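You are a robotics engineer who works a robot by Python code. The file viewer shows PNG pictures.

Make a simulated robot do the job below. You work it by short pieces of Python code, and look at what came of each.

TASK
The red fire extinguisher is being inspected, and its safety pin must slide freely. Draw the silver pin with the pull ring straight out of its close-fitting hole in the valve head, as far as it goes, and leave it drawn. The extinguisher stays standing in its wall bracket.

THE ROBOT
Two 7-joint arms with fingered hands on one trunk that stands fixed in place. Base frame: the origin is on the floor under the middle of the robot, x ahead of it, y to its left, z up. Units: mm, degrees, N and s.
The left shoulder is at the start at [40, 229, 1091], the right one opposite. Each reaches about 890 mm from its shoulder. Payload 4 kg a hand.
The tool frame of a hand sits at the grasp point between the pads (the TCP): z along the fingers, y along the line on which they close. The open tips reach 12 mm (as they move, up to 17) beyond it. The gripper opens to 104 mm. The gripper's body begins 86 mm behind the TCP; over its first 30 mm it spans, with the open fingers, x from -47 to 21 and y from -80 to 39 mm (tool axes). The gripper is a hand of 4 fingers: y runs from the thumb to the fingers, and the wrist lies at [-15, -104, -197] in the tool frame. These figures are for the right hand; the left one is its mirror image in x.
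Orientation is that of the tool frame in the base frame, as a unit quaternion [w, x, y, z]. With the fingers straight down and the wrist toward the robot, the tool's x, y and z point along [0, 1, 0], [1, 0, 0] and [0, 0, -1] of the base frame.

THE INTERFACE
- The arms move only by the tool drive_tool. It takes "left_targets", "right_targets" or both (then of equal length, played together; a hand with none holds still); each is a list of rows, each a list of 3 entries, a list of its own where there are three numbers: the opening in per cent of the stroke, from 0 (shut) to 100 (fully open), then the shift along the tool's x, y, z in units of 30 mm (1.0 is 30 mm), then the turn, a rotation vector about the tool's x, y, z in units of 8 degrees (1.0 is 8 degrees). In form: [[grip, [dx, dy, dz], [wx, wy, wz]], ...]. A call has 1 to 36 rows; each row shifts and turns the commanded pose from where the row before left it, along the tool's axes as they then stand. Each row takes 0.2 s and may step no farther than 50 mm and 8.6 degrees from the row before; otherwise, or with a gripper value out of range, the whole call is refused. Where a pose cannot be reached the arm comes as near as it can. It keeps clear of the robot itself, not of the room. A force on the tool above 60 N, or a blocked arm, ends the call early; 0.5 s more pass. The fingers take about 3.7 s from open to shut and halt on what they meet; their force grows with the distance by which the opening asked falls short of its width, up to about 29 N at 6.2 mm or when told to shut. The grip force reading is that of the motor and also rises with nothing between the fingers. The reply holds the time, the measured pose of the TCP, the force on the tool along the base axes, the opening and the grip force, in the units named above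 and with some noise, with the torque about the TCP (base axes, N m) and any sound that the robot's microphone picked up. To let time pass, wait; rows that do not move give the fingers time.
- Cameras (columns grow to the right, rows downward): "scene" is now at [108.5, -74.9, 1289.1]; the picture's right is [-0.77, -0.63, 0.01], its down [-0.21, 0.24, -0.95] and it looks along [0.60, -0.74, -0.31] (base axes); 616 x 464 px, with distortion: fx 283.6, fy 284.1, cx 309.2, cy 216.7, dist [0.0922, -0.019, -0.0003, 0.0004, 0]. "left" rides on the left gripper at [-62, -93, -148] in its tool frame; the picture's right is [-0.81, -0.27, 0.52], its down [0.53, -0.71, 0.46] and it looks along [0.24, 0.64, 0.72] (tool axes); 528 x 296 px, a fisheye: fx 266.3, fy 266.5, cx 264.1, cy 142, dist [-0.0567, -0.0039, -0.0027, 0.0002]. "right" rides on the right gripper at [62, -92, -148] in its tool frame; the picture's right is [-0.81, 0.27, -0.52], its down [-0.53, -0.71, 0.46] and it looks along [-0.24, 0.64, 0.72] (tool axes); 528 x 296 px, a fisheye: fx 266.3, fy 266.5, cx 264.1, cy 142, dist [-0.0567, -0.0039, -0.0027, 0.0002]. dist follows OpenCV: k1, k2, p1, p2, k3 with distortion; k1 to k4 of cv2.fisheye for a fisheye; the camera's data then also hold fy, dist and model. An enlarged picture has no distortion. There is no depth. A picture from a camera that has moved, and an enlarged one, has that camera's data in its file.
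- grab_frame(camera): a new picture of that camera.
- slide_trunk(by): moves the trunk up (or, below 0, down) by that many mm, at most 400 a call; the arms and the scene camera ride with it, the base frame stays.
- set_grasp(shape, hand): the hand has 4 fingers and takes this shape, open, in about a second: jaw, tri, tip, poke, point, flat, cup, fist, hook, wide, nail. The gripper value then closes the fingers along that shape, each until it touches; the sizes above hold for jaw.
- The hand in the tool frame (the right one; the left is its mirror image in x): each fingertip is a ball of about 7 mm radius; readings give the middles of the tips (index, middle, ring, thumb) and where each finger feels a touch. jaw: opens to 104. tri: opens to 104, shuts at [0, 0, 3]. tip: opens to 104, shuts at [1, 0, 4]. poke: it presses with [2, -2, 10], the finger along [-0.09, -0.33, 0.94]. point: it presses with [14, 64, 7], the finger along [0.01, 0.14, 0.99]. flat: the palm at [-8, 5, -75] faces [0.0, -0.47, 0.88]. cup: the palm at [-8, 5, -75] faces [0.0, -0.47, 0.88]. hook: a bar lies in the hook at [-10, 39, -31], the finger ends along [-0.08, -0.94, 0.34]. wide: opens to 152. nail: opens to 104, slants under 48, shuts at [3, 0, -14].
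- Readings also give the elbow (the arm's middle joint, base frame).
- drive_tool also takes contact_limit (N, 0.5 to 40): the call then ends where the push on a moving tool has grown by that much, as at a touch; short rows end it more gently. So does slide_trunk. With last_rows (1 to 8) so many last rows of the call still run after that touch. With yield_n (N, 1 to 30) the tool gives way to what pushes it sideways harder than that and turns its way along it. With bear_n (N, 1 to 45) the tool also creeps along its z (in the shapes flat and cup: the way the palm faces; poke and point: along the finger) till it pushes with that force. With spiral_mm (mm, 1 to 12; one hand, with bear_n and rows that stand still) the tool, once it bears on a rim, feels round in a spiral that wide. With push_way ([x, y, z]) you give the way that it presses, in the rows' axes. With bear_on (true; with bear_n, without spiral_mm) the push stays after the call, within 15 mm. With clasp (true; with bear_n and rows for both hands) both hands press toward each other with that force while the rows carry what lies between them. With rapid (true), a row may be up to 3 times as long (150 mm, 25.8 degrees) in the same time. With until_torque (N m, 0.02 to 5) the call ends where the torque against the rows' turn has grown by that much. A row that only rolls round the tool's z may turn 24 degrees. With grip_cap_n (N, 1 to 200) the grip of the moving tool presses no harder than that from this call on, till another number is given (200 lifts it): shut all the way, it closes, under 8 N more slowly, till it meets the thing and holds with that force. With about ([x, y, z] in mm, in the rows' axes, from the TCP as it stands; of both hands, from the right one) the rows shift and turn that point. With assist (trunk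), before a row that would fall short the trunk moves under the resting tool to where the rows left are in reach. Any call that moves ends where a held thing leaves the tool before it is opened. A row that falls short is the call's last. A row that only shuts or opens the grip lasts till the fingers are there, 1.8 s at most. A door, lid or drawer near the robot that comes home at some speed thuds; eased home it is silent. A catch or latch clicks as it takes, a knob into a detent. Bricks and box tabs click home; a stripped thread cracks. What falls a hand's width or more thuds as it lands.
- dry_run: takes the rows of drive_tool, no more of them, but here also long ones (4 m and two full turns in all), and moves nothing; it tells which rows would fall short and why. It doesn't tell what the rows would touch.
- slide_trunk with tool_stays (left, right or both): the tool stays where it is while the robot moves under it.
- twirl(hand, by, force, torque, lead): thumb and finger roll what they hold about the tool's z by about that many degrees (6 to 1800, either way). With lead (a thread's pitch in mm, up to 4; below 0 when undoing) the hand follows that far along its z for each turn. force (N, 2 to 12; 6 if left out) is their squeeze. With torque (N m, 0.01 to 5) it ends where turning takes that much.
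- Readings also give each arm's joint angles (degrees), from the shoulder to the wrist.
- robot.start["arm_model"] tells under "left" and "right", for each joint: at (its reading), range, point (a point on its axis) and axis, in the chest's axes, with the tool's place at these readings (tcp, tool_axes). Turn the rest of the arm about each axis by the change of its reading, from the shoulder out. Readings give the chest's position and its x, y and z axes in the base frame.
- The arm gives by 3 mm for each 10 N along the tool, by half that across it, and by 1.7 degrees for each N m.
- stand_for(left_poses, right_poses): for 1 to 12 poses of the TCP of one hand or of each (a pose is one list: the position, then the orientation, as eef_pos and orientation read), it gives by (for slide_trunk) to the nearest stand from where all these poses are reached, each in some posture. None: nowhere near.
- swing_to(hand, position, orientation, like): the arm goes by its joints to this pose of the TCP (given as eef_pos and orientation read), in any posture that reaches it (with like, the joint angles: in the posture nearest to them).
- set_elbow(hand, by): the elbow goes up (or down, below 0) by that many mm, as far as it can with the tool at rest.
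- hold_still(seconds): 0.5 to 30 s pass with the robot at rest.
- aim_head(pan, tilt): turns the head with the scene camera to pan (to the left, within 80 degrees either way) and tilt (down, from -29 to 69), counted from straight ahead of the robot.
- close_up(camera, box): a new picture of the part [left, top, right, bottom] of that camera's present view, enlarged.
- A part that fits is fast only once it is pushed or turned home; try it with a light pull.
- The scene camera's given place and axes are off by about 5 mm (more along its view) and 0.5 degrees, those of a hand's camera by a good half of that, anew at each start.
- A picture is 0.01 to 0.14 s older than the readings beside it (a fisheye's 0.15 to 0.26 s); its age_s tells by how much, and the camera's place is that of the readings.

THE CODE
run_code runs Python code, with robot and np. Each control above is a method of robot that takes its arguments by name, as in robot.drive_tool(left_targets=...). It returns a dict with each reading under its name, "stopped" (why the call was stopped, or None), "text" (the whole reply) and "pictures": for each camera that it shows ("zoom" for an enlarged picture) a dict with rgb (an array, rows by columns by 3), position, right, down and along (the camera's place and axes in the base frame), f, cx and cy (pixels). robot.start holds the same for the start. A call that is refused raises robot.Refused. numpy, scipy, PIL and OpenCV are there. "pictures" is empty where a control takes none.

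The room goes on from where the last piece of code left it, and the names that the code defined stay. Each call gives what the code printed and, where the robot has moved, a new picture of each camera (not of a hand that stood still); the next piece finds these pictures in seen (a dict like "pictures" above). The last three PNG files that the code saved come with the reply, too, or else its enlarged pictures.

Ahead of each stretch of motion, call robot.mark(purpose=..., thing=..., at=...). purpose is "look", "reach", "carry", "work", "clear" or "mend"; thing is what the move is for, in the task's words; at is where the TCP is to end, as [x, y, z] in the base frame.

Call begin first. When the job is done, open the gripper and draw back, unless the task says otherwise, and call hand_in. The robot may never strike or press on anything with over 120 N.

Request:
begin()

```text
The code runs in /workdir/runs/start0.
time: 0.0
left_eef_pos: [521.9, -3.9, 1137.5]
left_orientation: [-0.001, 0.707, 0.708, -0.001]
left_contact_force: [0.3, -1.0, 0.2]
left_wrist_torque: [0.03, 0.0, -0.04]
left_finger_gap: 103.5
left_finger_force: 0.0
left_shape: jaw
left_fingertips: [[-6.2, 58.1, 2.7], [11.4, 58.7, 3.2], [27.8, 60.1, 0.1], [0.1, -57.9, 2.0]]
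left_joint angles: [102.3, 13.2, -61.3, 95.5, 65.4, -112.8, 70.9]
left_elbow: [371.8, 283.2, 1179.5]
right_eef_pos: [370.0, -489.4, 1112.1]
right_orientation: [-0.001, 0.707, 0.707, 0.001]
right_contact_force: [0.9, -0.6, 0.3]
right_wrist_torque: [0.02, -0.01, 0.02]
right_finger_gap: 103.8
right_finger_force: 0.1
right_shape: jaw
right_fingertips: [[6.1, 58.0, 2.6], [-10.9, 58.7, 4.2], [-27.7, 58.8, -0.2], [-0.1, -58.5, 2.4]]
right_joint angles: [42.1, 124.0, -23.7, 114.2, 117.2, -62.0, 8.8]
right_elbow: [-62.1, -521.1, 1242.9]
trunk travel left (down, up): [-296.0, 211.0]
chest position: [15.1, 0.5, 1090.5]
chest axes: [[0.9999, 0.0, -0.0134], [0.0, 1.0, 0.0], [0.0134, 0.0, 0.9999]]
head pan, tilt: [-50.7, 17.8]
at 0 s; pictures: scene, right, left
```

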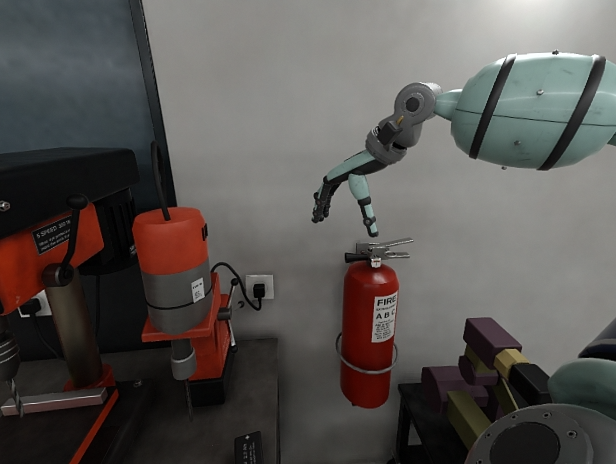

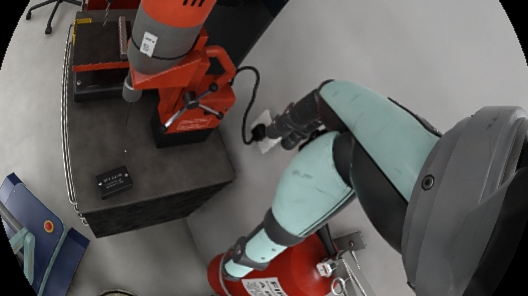

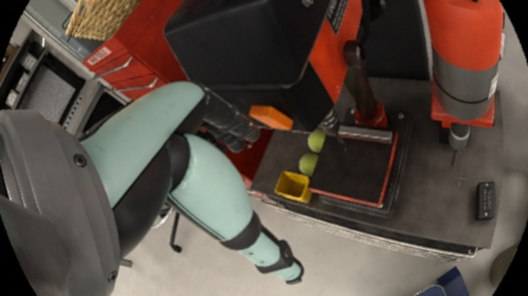

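```python
import numpy as np, cv2, json
from PIL import Image
S=robot.start
print(S.keys())
for k,p in S['pictures'].items():
    print(k,{a:(np.round(b,4).tolist() if not isinstance(b,str) else b) for a,b in p.items() if a!='rgb'})
z1=robot.close_up(camera='scene',box=[330,215,430,290])
z2=robot.close_up(camera='right',box=[295,216,400,296])
for z in (z1,z2):
    print(z['text'])
    p=z['pictures']['zoom']; print(p['rgb'].shape,{a:b for a,b in p.items() if a!='rgb'})
print(S['arm_model']['right'])
```

```text
dict_keys(['stopped', 'text', 'time', 'left_eef_pos', 'left_orientation', 'left_contact_force', 'left_wrist_torque', 'left_finger_gap', 'left_finger_force', 'left_shape', 'left_fingertips', 'left_joint angles', 'left_elbow', 'right_eef_pos', 'right_orientation', 'right_contact_force', 'right_wrist_torque', 'right_finger_gap', 'right_finger_force', 'right_shape', 'right_fingertips', 'right_joint angles', 'right_elbow', 'trunk travel left (down, up)', 'chest position', 'chest axes', 'head pan, tilt', 'pictures', 'arm_model'])
scene {'position': [108.5, -74.9, 1289.1], 'right': [-0.7737, -0.6334, 0.0103], 'down': [-0.2065, 0.2367, -0.9494], 'along': [0.5989, -0.7367, -0.314], 'f': 283.6, 'cx': 309.2, 'cy': 216.7, 'fy': 284.1, 'dist': [0.0922, -0.019, -0.0003, 0.0004, 0.0], 'model': 'radial', 'age_s': 0.12}
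right {'position': [278.1, -427.1, 1261.9], 'right': [0.275, -0.8128, 0.5136], 'down': [-0.7138, -0.5305, -0.4573], 'along': [0.6441, -0.2409, -0.726], 'f': 266.3, 'cx': 264.1, 'cy': 142.0, 'fy': 266.5, 'dist': [-0.0567, -0.0039, -0.0027, 0.0002], 'model': 'fisheye', 'age_s': 0.22}
left {'position': [430.5, -65.6, 1285.4], 'right': [-0.2728, -0.811, -0.5175], 'down': [-0.7133, 0.5315, -0.4568], 'along': [0.6456, 0.2445, -0.7235], 'f': 266.3, 'cx': 264.1, 'cy': 142.0, 'fy': 266.5, 'dist': [-0.0567, -0.0039, -0.0027, 0.0002], 'model': 'fisheye', 'age_s': 0.196}
6.21 times; it has an f, cx and cy of its own
(462, 616, 3) {'position': array([ 108.5,  -74.9, 1289.1]), 'right': array([-0.7737, -0.6334,  0.0103]), 'down': array([-0.2065,  0.2367, -0.9494]), 'along': array([ 0.5989, -0.7367, -0.314 ]), 'f': 1760.9, 'cx': -125.4, 'cy': 10.6, 'age_s': 0.12}
3.52 times; it has an f, cx and cy of its own
(528, 528, 3) {'position': array([ 278.1, -427.1, 1261.9]), 'right': array([ 0.275 , -0.8128,  0.5136]), 'down': array([-0.7138, -0.5305, -0.4573]), 'along': array([ 0.6441, -0.2409, -0.726 ]), 'f': 936.2, 'cx': -112.9, 'cy': -233.9, 'age_s': 0.22}
{'at': [42.06, 124.03, -23.73, 114.18, 117.17, -61.98, 8.8], 'range': [[-66.0, 170.0], [-23.0, 147.0], [-147.0, 147.0], [2.0, 144.0], [-164.0, 164.0], [-115.0, 115.0], [-172.0, 172.0]], 'point': [[25.4, -157.9, 0.7], [25.4, -228.9, 0.7], [-13.9, -314.5, 43.1], [-78.3, -521.2, 153.6], [20.7, -533.5, 187.5], [229.9, -504.8, 225.4], [264.2, -504.6, 182.4]], 'axis': [[0.0, -1.0, 0.0], [-0.7334, 0.0, -0.6798], [-0.3805, -0.8287, 0.4105], [-0.2205, 0.5124, 0.8299], [0.9752, 0.1339, 0.1764], [0.1192, -0.9886, 0.0918], [0.6229, 0.0024, -0.7823]], 'slides': [False, False, False, False, False, False, False], 'tcp': [339.6, -489.1, 31.1], 'tool_axes':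 [[0.0005, 1.0, 0.0035], [0.9996, -0.0006, 0.0267], [0.0267, 0.0035, -0.9996]]}
at 0 s; pictures: 002_zoom.png, 003_zoom.png
```

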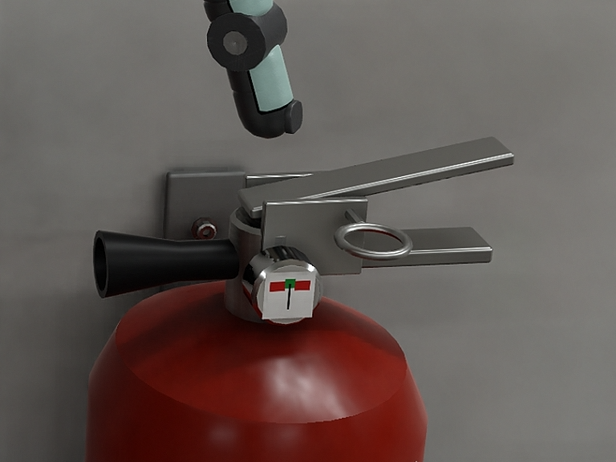

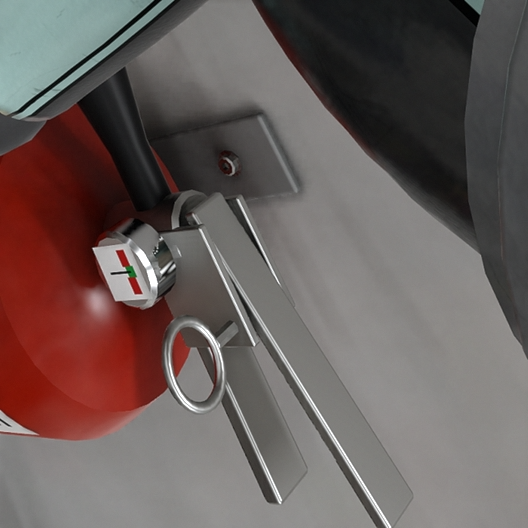

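```python
from scipy.spatial.transform import Rotation as Rot
A=z1['pictures']['zoom']; B=z2['pictures']['zoom']
def ray(p,uv):
    d=np.array(p['along'])+np.array(p['right'])*(uv[0]-p['cx'])/p['f']+np.array(p['down'])*(uv[1]-p['cy'])/p.get('fy',p['f'])
    return np.array(p['position'],float),d/np.linalg.norm(d)
def tri(*obs):
    M=np.zeros((3,3));b=np.zeros(3);rs=[]
    for p,uv in obs:
        o,d=ray(p,uv);Q=np.eye(3)-np.outer(d,d);M+=Q;b+=Q@o;rs.append((o,Q))
    X=np.linalg.solve(M,b)
    return X,[np.linalg.norm(Q@(X-o)) for o,Q in rs]
def proj(p,X):
    X=np.atleast_2d(X)-np.array(p['position'])
    z=X@np.array(p['along'])
    return np.stack([p['cx']+p['f']*(X@np.array(p['right']))/z,p['cy']+p['f']*(X@np.array(p['down']))/z],1)
def crop(p,box,s,name,pts=None):
    im=Image.fromarray(np.asarray(p['rgb']).astype(np.uint8)).crop(box)
    im=im.resize((im.width*s,im.height*s),Image.BICUBIC)
    a=np.array(im).copy()
    for x in range((box[0]+19)//20*20,box[2],20):
        X=int((x-box[0]+.5)*s); cv2.line(a,(X,0),(X,8),(255,255,0),1); cv2.putText(a,str(x),(X-12,20),0,.4,(255,255,0),1)
    for y in range((box[1]+19)//20*20,box[3],20):
        Y=int((y-box[1]+.5)*s); cv2.line(a,(0,Y),(8,Y),(255,255,0),1); cv2.putText(a,str(y),(10,Y+4),0,.4,(255,255,0),1)
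    if pts is not None:
        for u,v in pts:
            cv2.circle(a,(int((u-box[0]+.5)*s),int((v-box[1]+.5)*s)),1,(0,255,0),-1)
    Image.fromarray(a).save(name)
crop(A,(230,120,530,330),4,'a.png')
crop(B,(80,180,430,528),3,'b.png')
```

```text
at 0 s; pictures: a.png, b.png
```

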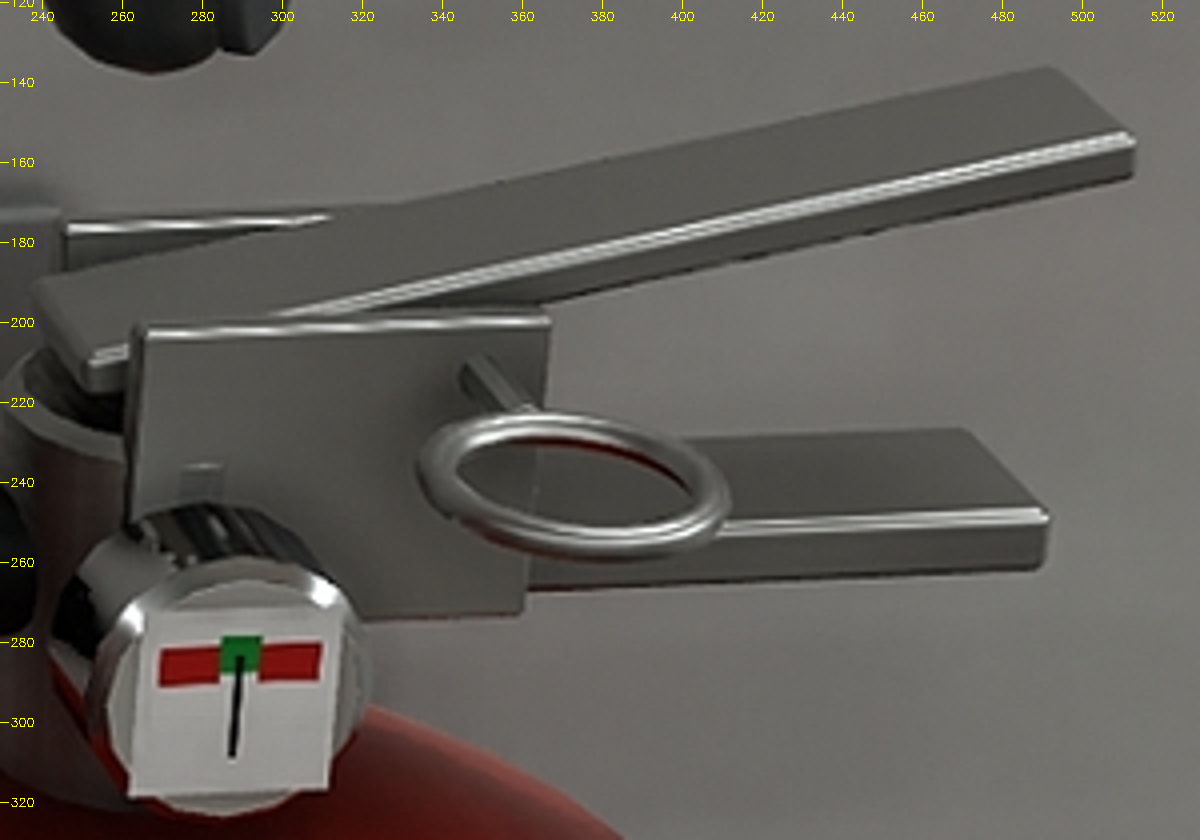

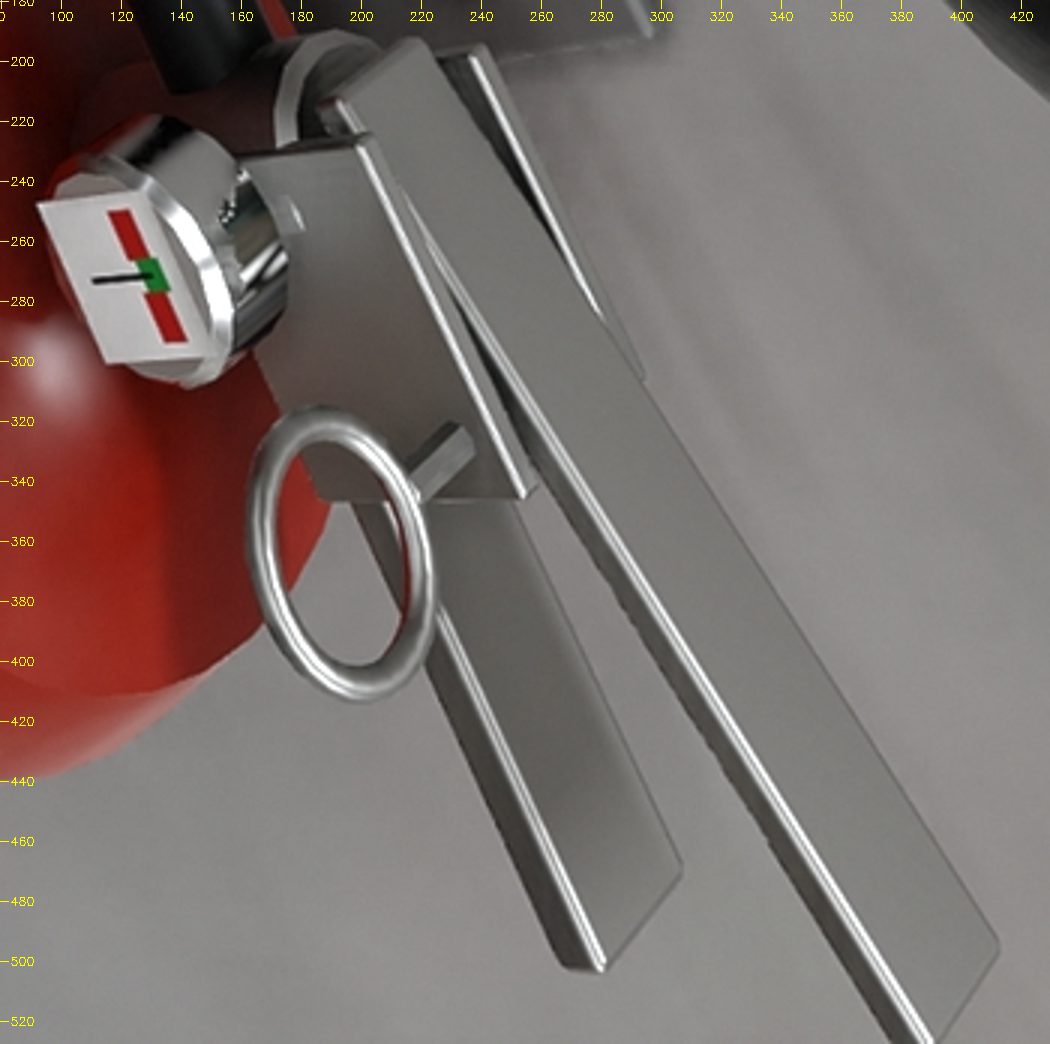

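```python
a=lambda X,Y:(230+X/4-.5,120+Y/4-.5)
b=lambda X,Y:(80+X/3-.5,180+Y/3-.5)
P={'plateTL':(a(140,333),b(365,143)),
'plateTR':(a(550,322),b(525,497)),
'plateBR':(a(524,612),b(325,502)),
'lowLevFrontTop':(a(1047,516),b(603,970)),
'lowLevFrontBot':(a(1042,568),b(562,967)),
'lowLevBack':(a(965,428),b(684,868)),
'upLevBack':(a(1052,66),b(1001,945)),
'upLevFL':(a(88,360),b(337,103)),
'upLevBL':(a(33,283),b(412,35)),
'pinEntry':(a(477,366),b(459,440)),
'pinRing':(a(520,420),b(410,490)),
'ringC':(a(574,486),b(342,553)),
'green':(a(241,654),b(152,275)),
'gaugeBL':(a(129,797),b(37,203)),
'gaugeBR':(a(328,788),b(107,364)),
'redL':(a(160,668),b(119,211)),
'redR':(a(320,660),b(175,342)),
'bolt':((204,229),(228,164)),
}
W={}
for k,(u,v) in P.items():
    X,e=tri((A,u),(B,v));W[k]=X;print(k,X.round(1),np.round(e,1))
```

```text
plateTL [ 414.9 -710.5  978.4] [3.5 3.5]
plateTR [ 383.9 -742.6  977.2] [4.3 4.3]
plateBR [ 383.8 -743.6  942.5] [4.4 4.4]
lowLevFrontTop [ 345.8 -792.5  947.1] [4.9 4.9]
lowLevFrontBot [ 345.3 -791.7  941.2] [4.9 4.9]
lowLevBack [ 360.7 -806.1  948.3] [5. 5.]
upLevBack [ 357.  -808.6  992.4] [5. 5.]
upLevFL [ 420.  -709.3  974.2] [3.5 3.5]
upLevBL [ 432.8 -720.2  975.9] [3.8 3.8]
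pinEntry [ 387.8 -734.3  973.9] [4.1 4.1]
pinRing [ 380.1 -728.3  972. ] [4.1 4.1]
ringC [ 369.8 -718.8  971. ] [4.2 4.2]
green [ 397.9 -704.5  948.4] [4. 4.]
gaugeBL [ 405.8 -697.6  931.7] [3.9 3.9]
gaugeBR [ 390.8 -713.5  931.2] [4.1 4.1]
redL [ 404.1 -698.9  946.9] [3.8 3.8]
redR [ 391.9 -710.7  947.2] [4.1 4.1]
bolt [ 480.2 -783.6  919.9] [3.5 3.5]
at 0 s; pictures: none, as the robot has not moved
```

```python
def onz(p,uv,z):
    o,d=ray(p,uv);return o+d*(z-o[2])/d[2]
for nm,p,i in (('scene',A,0),('hand',B,1)):
    for k1,k2 in (('plateTL','plateTR'),('lowLevBack','lowLevFrontTop'),('pinEntry','ringC'),('gaugeBL','gaugeBR'),('upLevBL','upLevFL')):
        d=onz(p,P[k2][i],W[k1][2])-onz(p,P[k1][i],W[k1][2])
        print(nm,k1,k2,np.degrees(np.arctan2(d[1],d[0])).round(1),np.linalg.norm(d).round(1))
def RT(r):
    q=r['right_orientation'];return Rot.from_quat([q[1],q[2],q[3],q[0]]),np.array(r['right_eef_pos'],float)
R0,p0=RT(S)
tips=R0.apply(S['right_fingertips'])+p0
print(tips,proj(A,tips))
z3=robot.close_up(camera='scene',box=[290,150,410,240]);C=z3['pictures']['zoom']
crop(C,(0,0,616,462),2,'a.png',proj(C,tips))
z4=robot.close_up(camera='scene',box=[290,220,530,420]);D=z4['pictures']['zoom']
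crop(D,(0,0,D['rgb'].shape[1],D['rgb'].shape[0]),2,'b.png')
```

```text
scene plateTL plateTR -135.8 44.8
scene lowLevBack lowLevFrontTop 133.9 22.6
scene pinEntry ringC 134.2 29.3
scene gaugeBL gaugeBR -134.4 21.8
scene upLevBL upLevFL 134.9 19.9
hand plateTL plateTR -136.1 43.0
hand lowLevBack lowLevFrontTop 135.5 21.5
hand pinEntry ringC 135.6 26.5
hand gaugeBL gaugeBR -134.8 21.4
hand upLevBL upLevFL 138.3 18.9
[[ 428.         -483.2926694  1109.51726638]
 [ 428.7        -500.28807522 1107.86918235]
 [ 428.8        -517.10045494 1112.22164009]
 [ 311.5        -489.49321036 1109.69972672]] [[-94.492586    35.80515737]
 [-63.25666448  27.04762809]
 [-31.8401074    1.74388371]
 [252.37920097 120.87559349]]
at 0 s; pictures: a.png, b.png
```

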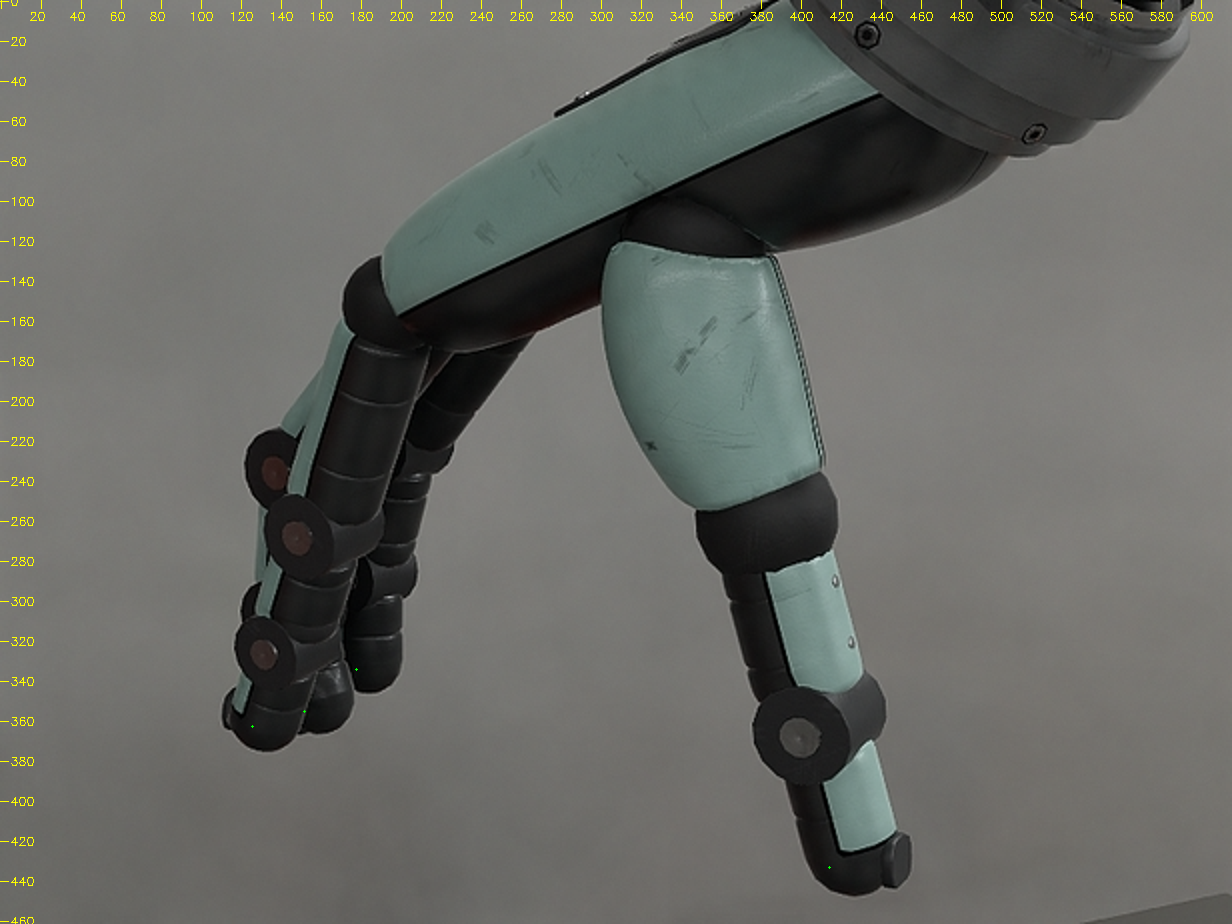

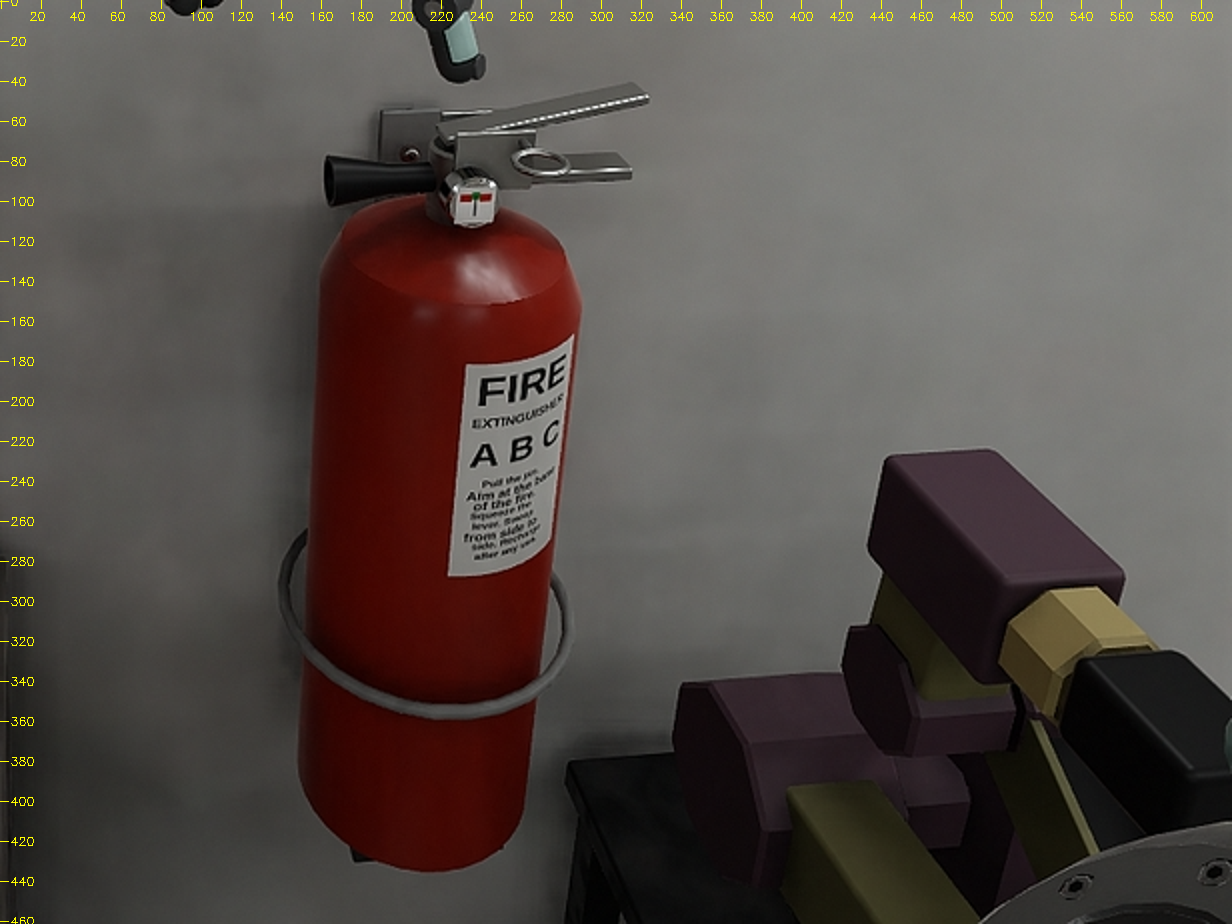

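```python
def rotcam(p,Rm,dp=0):
    q=dict(p)
    for k in('right','down','along'):q[k]=Rm.apply(p[k])
    q['position']=np.array(p['position'])+dp
    return q
obs=[(266/2-.5,713/2-.5),(320/2-.5,698/2-.5),(369/2-.5,657/2-.5),(851/2-.5,851/2-.5)]
ds=np.array([ray(C,u)[1] for u in obs]);ts=tips-C['position'];ts/=np.linalg.norm(ts,axis=1)[:,None]
w=np.cross(ds,ts);print(np.degrees(w))
Rs=Rot.from_rotvec((w[:3].mean(0)+w[3])/2)
A2=rotcam(A,Rs)
for k,(u,v) in P.items():
    X,e=tri((A2,u),(B,v));W[k]=X;print(k,X.round(1),np.round(e,1))
z5=robot.close_up(camera='right',box=[190,100,390,296]);E=z5['pictures']['zoom']
crop(E,(0,0,E['rgb'].shape[1],E['rgb'].shape[0]),2,'a.png',proj(E,tips))
def frame(az,lean):
    u=np.array([np.cos(np.radians(az)),np.sin(np.radians(az)),0]);up=np.array([0,0,1.])
    l=np.radians(lean)
    z=-up*np.cos(l)-u*np.sin(l); y=-u*np.cos(l)+up*np.sin(l)
    return Rot.from_matrix(np.stack([np.cross(y,z),y,z],1))
def rows_to(Ra,pa,Rb,pb,n,g,ease=True):
    rv=(Ra.inv()*Rb).as_rotvec();rows=[];Rp,pp=Ra,pa
    for i in range(1,n+1):
        t=i/n
        s=t*t*(3-2*t) if ease else t
        Rn=Ra*Rot.from_rotvec(rv*s);pn=pa+(pb-pa)*s
        rows.append([float(g),(Rp.inv().apply(pn-pp)/30).tolist(),(np.degrees((Rp.inv()*Rn).as_rotvec())/8).tolist()])
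        Rp,pp=Rn,pn
    return rows
for lean in (0,15,30):
    print(lean,robot.dry_run(right_targets=rows_to(R0,p0,frame(134.5,lean),np.array([360,-709,975.]),16,15))['text'])
```

```text
[[0.2571459  0.09519439 0.24101107]
 [0.27406697 0.08809187 0.27745289]
 [0.24396133 0.08987079 0.21709782]
 [0.3751704  0.03410158 0.34571466]]
plateTL [ 421.5 -719.2  968.8] [1.6 1.6]
plateTR [ 389.3 -751.1  968.4] [2. 2.]
plateBR [ 389.  -751.5  933.3] [2. 2.]
lowLevFrontTop [ 349.8 -799.8  939.1] [2.2 2.2]
lowLevFrontBot [ 349.3 -798.9  933.1] [2.2 2.2]
lowLevBack [ 365.3 -814.6  939.7] [2.3 2.3]
upLevBack [ 361.5 -817.2  984.6] [2.2 2.2]
upLevFL [ 426.7 -718.1  964.5] [1.5 1.5]
upLevBL [ 440.4 -730.1  965.5] [1.9 1.9]
pinEntry [ 393.3 -742.6  965. ] [1.8 1.8]
pinRing [ 385.2 -736.   963.4] [1.8 1.8]
ringC [ 374.4 -725.8  962.8] [2. 2.]
green [ 403.4 -711.7  939.2] [1.9 1.9]
gaugeBL [ 411.4 -704.5  922.3] [1.9 1.9]
gaugeBR [ 396.  -720.5  922. ] [1.9 1.9]
redL [ 409.8 -706.1  937.6] [1.8 1.8]
redR [ 397.2 -717.9  938.1] [2. 2.]
bolt [ 490.2 -796.8  906.6] [1.5 1.5]
0 every row is in reach
right fingertips at the last pose, as now bent (base frame): [[402.0, -746.0, 971.0], [391.0, -759.0, 970.0], [379.0, -771.0, 974.0], [316.0, -667.0, 972.0]]
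15 every row is in reach
right fingertips at the last pose, as now bent (base frame): [[401.0, -745.0, 987.0], [390.0, -758.0, 986.0], [377.0, -769.0, 990.0], [318.0, -668.0, 957.0]]
30 every row is in reach
right fingertips at the last pose, as now bent (base frame): [[398.0, -741.0, 1001.0], [387.0, -754.0, 1000.0], [373.0, -765.0, 1004.0], [322.0, -673.0, 943.0]]
at 0 s; pictures: scene, a.png
```

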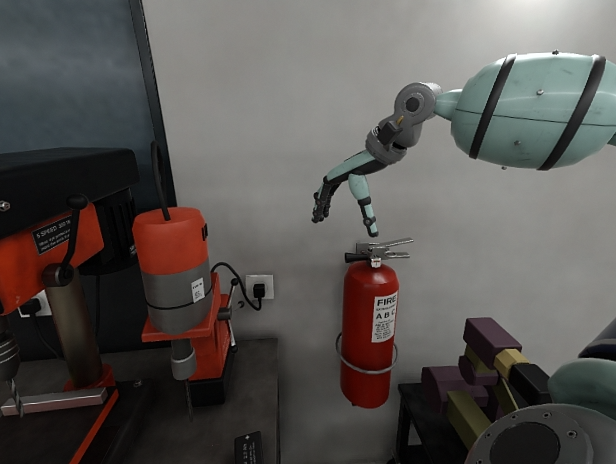

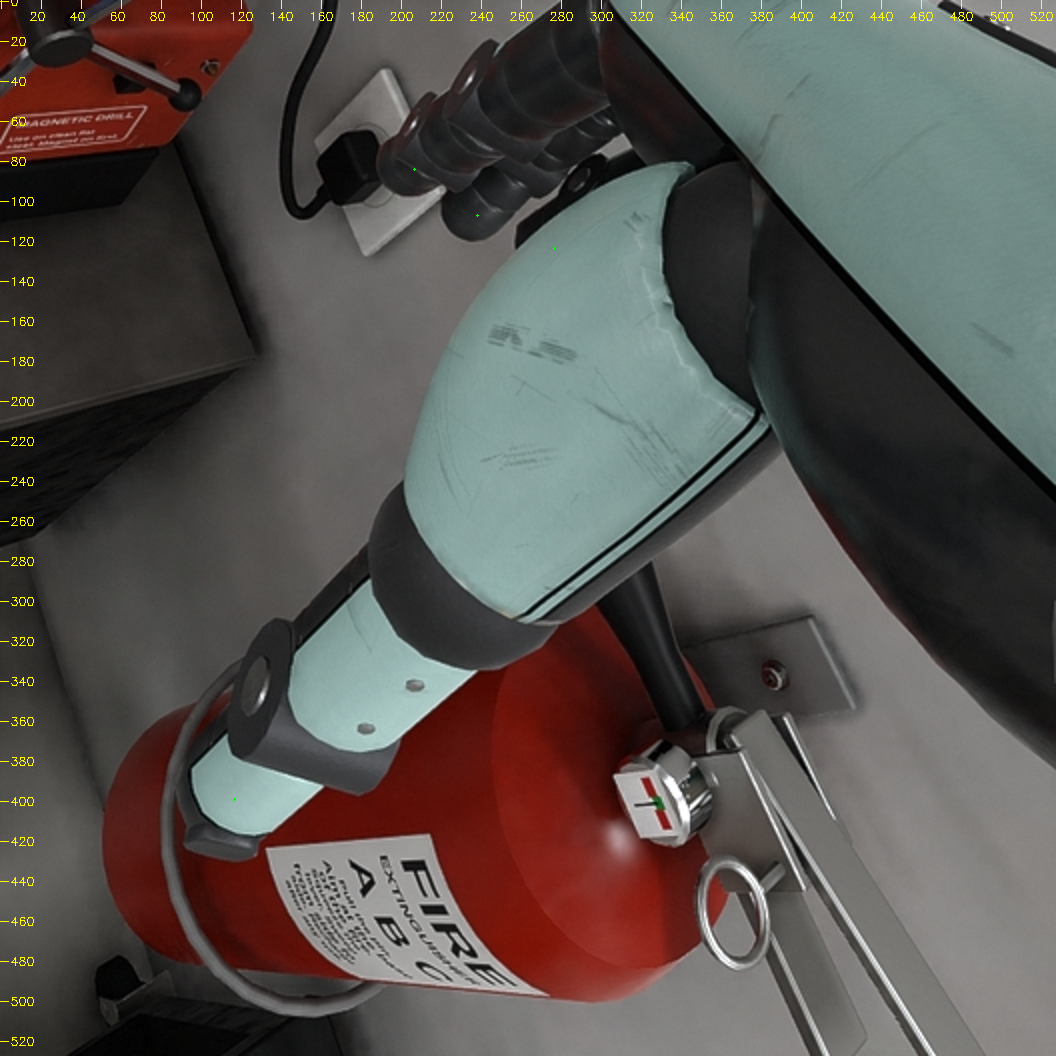

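```python
Rg=frame(134.5,15); pre=np.array([352,-703.5,1024.])
robot.mark(purpose='reach',thing='pull ring of the safety pin',at=pre.tolist())
r=robot.set_grasp(shape='tip',hand='right')
print(r['right_fingertips'],r['right_eef_pos'])
r=robot.drive_tool(right_targets=rows_to(R0,p0,Rg,pre,15,15))
Rc,pc=Rg,pre.copy()
print(r['text'])
z=robot.close_up(camera='right',box=[170,150,330,296]);F=z['pictures']['zoom']
z=robot.close_up(camera='scene',box=[330,215,430,290]);G=z['pictures']['zoom']
```

```text
[[-1.0, 58.7, 3.4], [-8.9, -3.9, -42.7], [-24.4, -7.4, -49.9], [-0.1, -58.5, 2.4]] [369.6, -489.5, 1110.2]
time: 5.0
left_eef_pos: [523.3, -2.5, 1136.5]
left_orientation: [-0.001, 0.707, 0.708, 0.0]
left_contact_force: [-0.2, 0.1, -0.8]
left_wrist_torque: [0.02, -0.05, -0.02]
left_finger_gap: 103.5
left_finger_force: 0.0
left_shape: jaw
left_fingertips: [[-6.2, 58.1, 2.7], [11.4, 58.7, 3.2], [27.8, 60.1, 0.1], [0.1, -57.9, 2.0]]
left_joint angles: [102.3, 13.3, -61.2, 95.5, 65.4, -112.8, 70.9]
left_elbow: [371.5, 283.3, 1177.6]
right_eef_pos: [348.8, -701.6, 1023.0]
right_orientation: [0.122, 0.917, 0.376, 0.051]
right_contact_force: [0.0, -0.6, 0.9]
right_wrist_torque: [-0.02, -0.03, -0.02]
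right_finger_gap: 15.0
right_finger_force: 0.1
right_shape: tip
right_fingertips: [[0.3, 14.0, 4.1], [-9.1, -4.5, -47.1], [-25.0, -6.6, -55.9], [0.3, -16.1, 3.0]]
right_joint angles: [40.0, 130.4, -54.0, 110.6, 70.9, -35.7, 61.0]
right_elbow: [-76.3, -505.1, 1261.8]
right joints allow a turn about the tool's z of: [170.0, -10.0]
trunk travel left (down, up): [-296.0, 211.0]
chest position: [14.9, 0.5, 1090.3]
chest axes: [[0.9999, 0.0, -0.0132], [0.0, 1.0, 0.0], [0.0132, 0.0, 0.9999]]
head pan, tilt: [-50.7, 17.8]
at 5 s; pictures: scene, right, 013_zoom.png, 014_zoom.png
```

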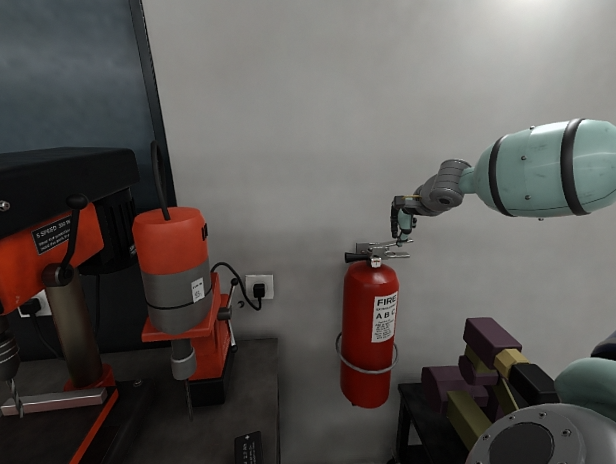

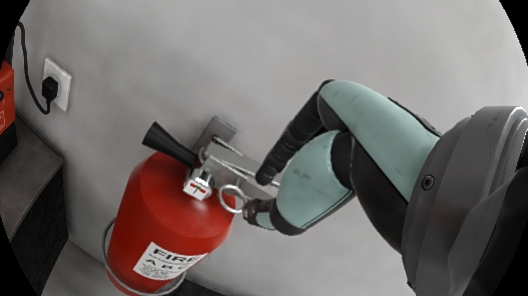

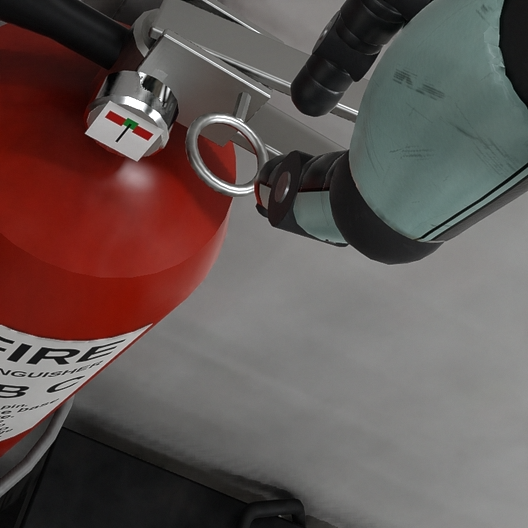

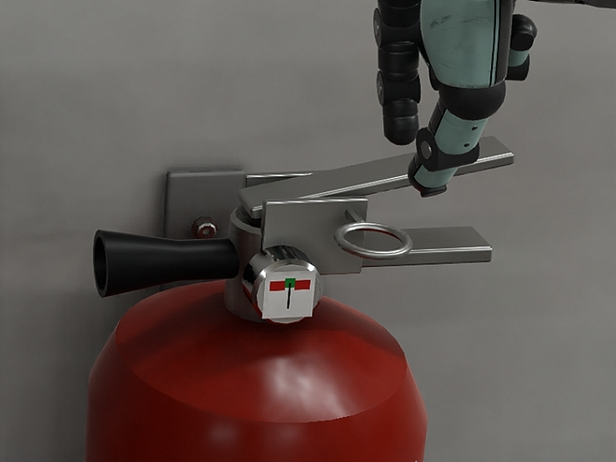

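```python
R1,p1=RT(r);tips1=R1.apply(r['right_fingertips'])+p1
print((Rg.inv()*R1).as_rotvec(degrees=True),tips1)
z=robot.close_up(camera='right',box=[182,138,282,228]);F=z['pictures']['zoom']
print({k:v for k,v in F.items() if k!='rgb'},F['rgb'].shape)
print({k:v for k,v in G.items() if k!='rgb'})
crop(F,(0,0,F['rgb'].shape[1],F['rgb'].shape[0]),2,'a.png',proj(F,tips1[[0,3]]))
crop(G,(230,70,530,330),4,'b.png',proj(G,tips1[[0,3]]))
```

```text
[-0.19852819  0.12617493 -0.07383569] [[ 359.25575254 -711.77327852 1022.71426757]
 [ 330.54436869 -696.1624088  1067.25646312]
 [ 316.17077849 -704.2520086  1075.16963441]
 [ 338.66488502 -690.87849622 1015.88460815]]
{'position': array([ 302.7, -566.6, 1141.6]), 'right': array([-0.485 , -0.6638,  0.5693]), 'down': array([-0.7787,  0.0317, -0.6266]), 'along': array([ 0.3979, -0.7473, -0.5322]), 'f': 1301.2, 'cx': 436.2, 'cy': 46.0, 'age_s': 0.25} (528, 528, 3)
{'position': array([ 108.4,  -74.8, 1288.9]), 'right': array([-0.7737, -0.6334,  0.0102]), 'down': array([-0.2063,  0.2367, -0.9494]), 'along': array([ 0.599 , -0.7367, -0.3139]), 'f': 1760.9, 'cx': -125.4, 'cy': 10.6, 'age_s': 0.117}
at 5 s; pictures: a.png, b.png
```

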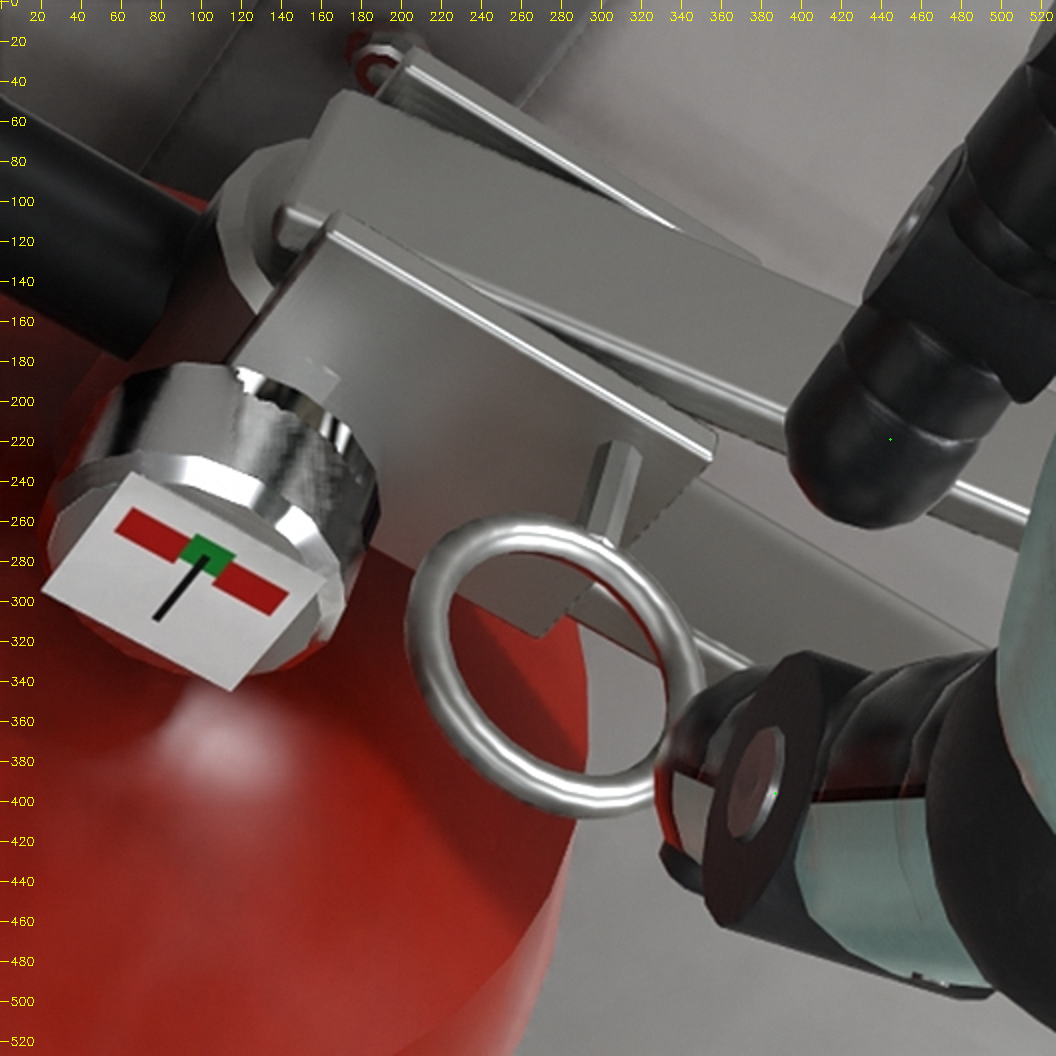

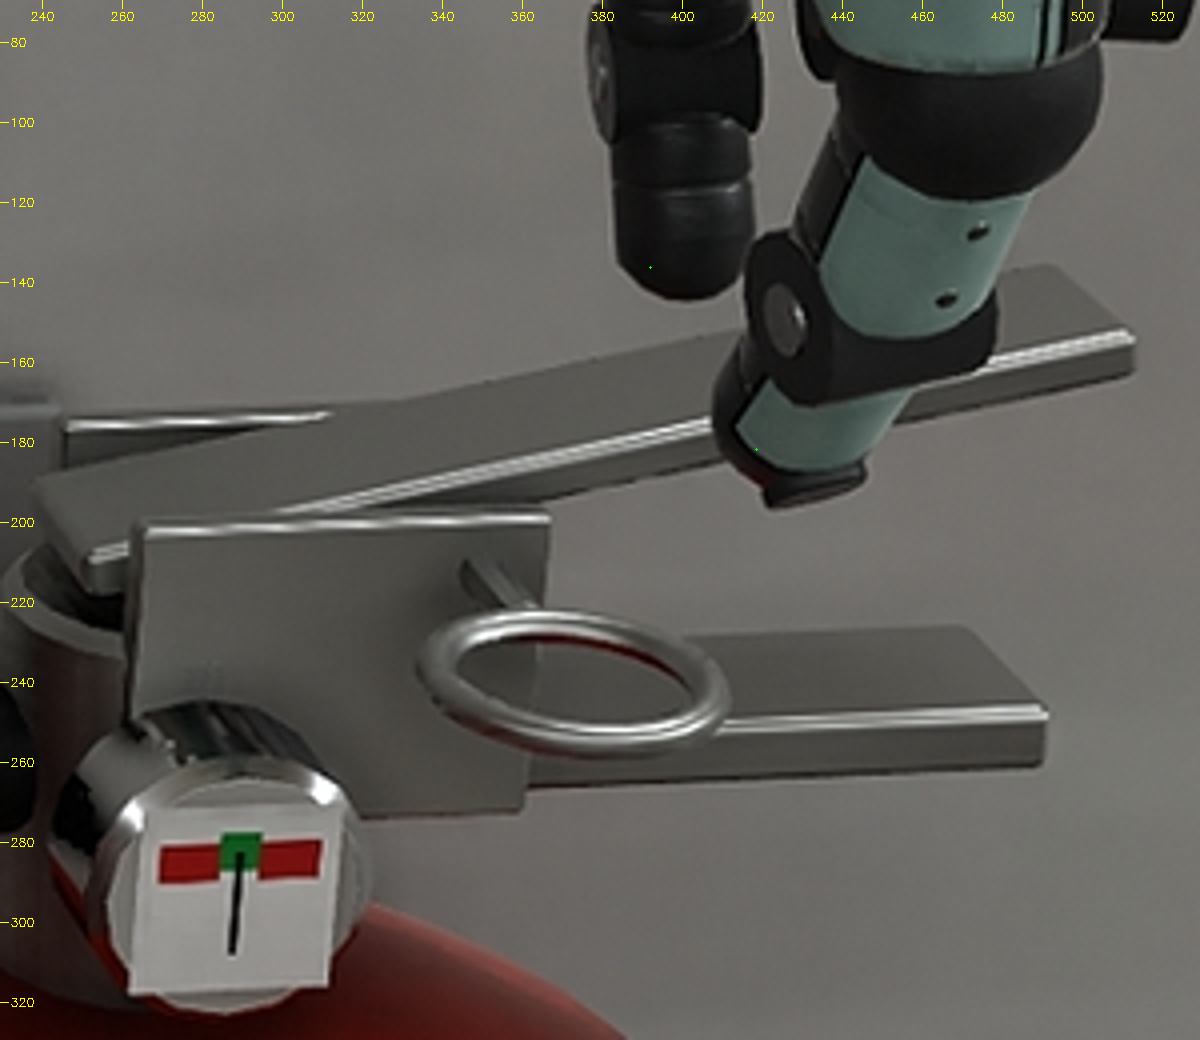

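```python
from scipy.optimize import least_squares
f2=lambda X,Y:(X/2-.5,Y/2-.5)
g4=lambda X,Y:(230+X/4-.5,70+Y/4-.5)
PF={'plateTL':f2(329,232),'plateTR':f2(713,461),'plateBR':f2(538,639),'upLevFL':f2(283,208),'upLevBL':f2(340,88),'pinEntry':f2(622,455),'ringC':f2(556,664),'green':f2(207,555),'gaugeBL':f2(41,591),'gaugeBR':f2(231,691),'redL':f2(123,519),'redR':f2(280,605)}
names=list(PF)
def adj(p,v):
    M=np.stack([p['right'],p['down'],p['along']],1)
    return rotcam(p,Rot.from_rotvec(M@np.radians(v[:3])),M@v[3:6])
def res(x):
    s,h,e=x[:6],x[6:12],x[12:18];X=x[18:].reshape(-1,3)
    o=[s[:3]/.4,s[3:]/4,h[:3]/.25,h[3:]/2,e[:3]/.12,e[3:]/.6]
    a_,b_,f_=adj(A,s),adj(adj(B,h),e),adj(F,h)
    for k,Xk in zip(names,X):
        o+= [(proj(a_,Xk)[0]-P[k][0])/1,(proj(b_,Xk)[0]-P[k][1])/1,(proj(f_,Xk)[0]-PF[k])/1.5]
    o+=[((proj(adj(C,s),tips)-np.array(obs))/3).ravel()]
    o+=[((proj(adj(G,s),tips1[[0,3]])-np.array([g4(685,232),g4(786,415)]))/1.5).ravel()]
    o+=[(proj(f_,tips1[0])[0]-f2(877,438))/3]
    o+=[((proj(adj(E,h),tips[:2])-np.array([f2(408,166),f2(473,211)]))/1.5).ravel()]
    return np.concatenate(o)
x0=np.concatenate([np.zeros(18)]+[W[k] for k in names])
sol=least_squares(res,x0);x=sol.x
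cov=np.linalg.inv(sol.jac.T@sol.jac);sd=np.sqrt(np.diag(cov))
print(sol.cost,x[:18].round(2))
W2=dict(zip(names,x[18:].reshape(-1,3)))
for i,k in enumerate(names):print(k,W2[k].round(1),sd[18+3*i:21+3*i].round(1))
sC,hC=x[:6],x[6:12]
Fa,Aa,Ba=adj(F,hC),adj(A,sC),adj(adj(B,hC),x[12:18])
for k1,k2 in (('plateTL','plateTR'),('gaugeBL','gaugeBR'),('redL','redR'),('pinEntry','ringC')):
    d=onz(Fa,PF[k2],W2[k1][2])-onz(Fa,PF[k1],W2[k1][2]);d3=W2[k2]-W2[k1]
    print(k1,np.degrees(np.arctan2(d[1],d[0])).round(1),np.degrees(np.arctan2(d3[1],d3[0])).round(1),d3.round(1))
th=np.linspace(0,2*np.pi,60)
circ=lambda c,R:c+R*np.stack([np.cos(th),np.sin(th),0*th],1)
crop(F,(180,190,400,430),4,'a.png',proj(Fa,circ(W2['ringC'],14.5)))
crop(A,(310,190,430,280),6,'b.png',proj(Aa,circ(W2['ringC'],14.5)))
crop(B,(140,300,270,430),6,'c.png',proj(Ba,circ(W2['ringC'],14.5)))
```

```text
13.38133127623152 [-0.19  0.04  0.18 -2.94  0.69  1.76 -0.33  0.12  0.29  0.47 -1.05 -2.01
 -0.18  0.03  0.09 -0.11  0.5  -0.38]
plateTL [ 417.7 -719.6  969.7] [1.  1.7 1.4]
plateTR [ 385.3 -750.9  969.7] [0.9 2.  1.5]
plateBR [ 384.6 -749.9  935.7] [0.9 2.  1.7]
upLevFL [ 423.6 -719.5  965. ] [1.  1.7 1.4]
upLevBL [ 438.1 -733.4  965. ] [1.2 1.9 1.5]
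pinEntry [ 389.8 -743.7  965.7] [0.9 1.9 1.5]
ringC [ 370.4 -724.7  964.7] [0.7 1.6 1.4]
green [ 400.1 -712.5  940.1] [0.9 1.6 1.5]
gaugeBL [ 407.9 -704.8  923.5] [0.9 1.6 1.5]
gaugeBR [ 392.3 -720.2  923.6] [0.9 1.7 1.6]
redL [ 406.3 -706.4  938.8] [0.9 1.6 1.5]
redR [ 393.7 -718.6  939. ] [0.9 1.7 1.5]
plateTL -135.6 -136.0 [-32.4 -31.3   0. ]
gaugeBL -134.8 -135.3 [-15.6 -15.4   0.2]
redL -135.3 -135.9 [-12.6 -12.2   0.2]
pinEntry 133.9 135.4 [-19.3  19.   -1. ]
at 5 s; pictures: a.png, b.png, c.png
```

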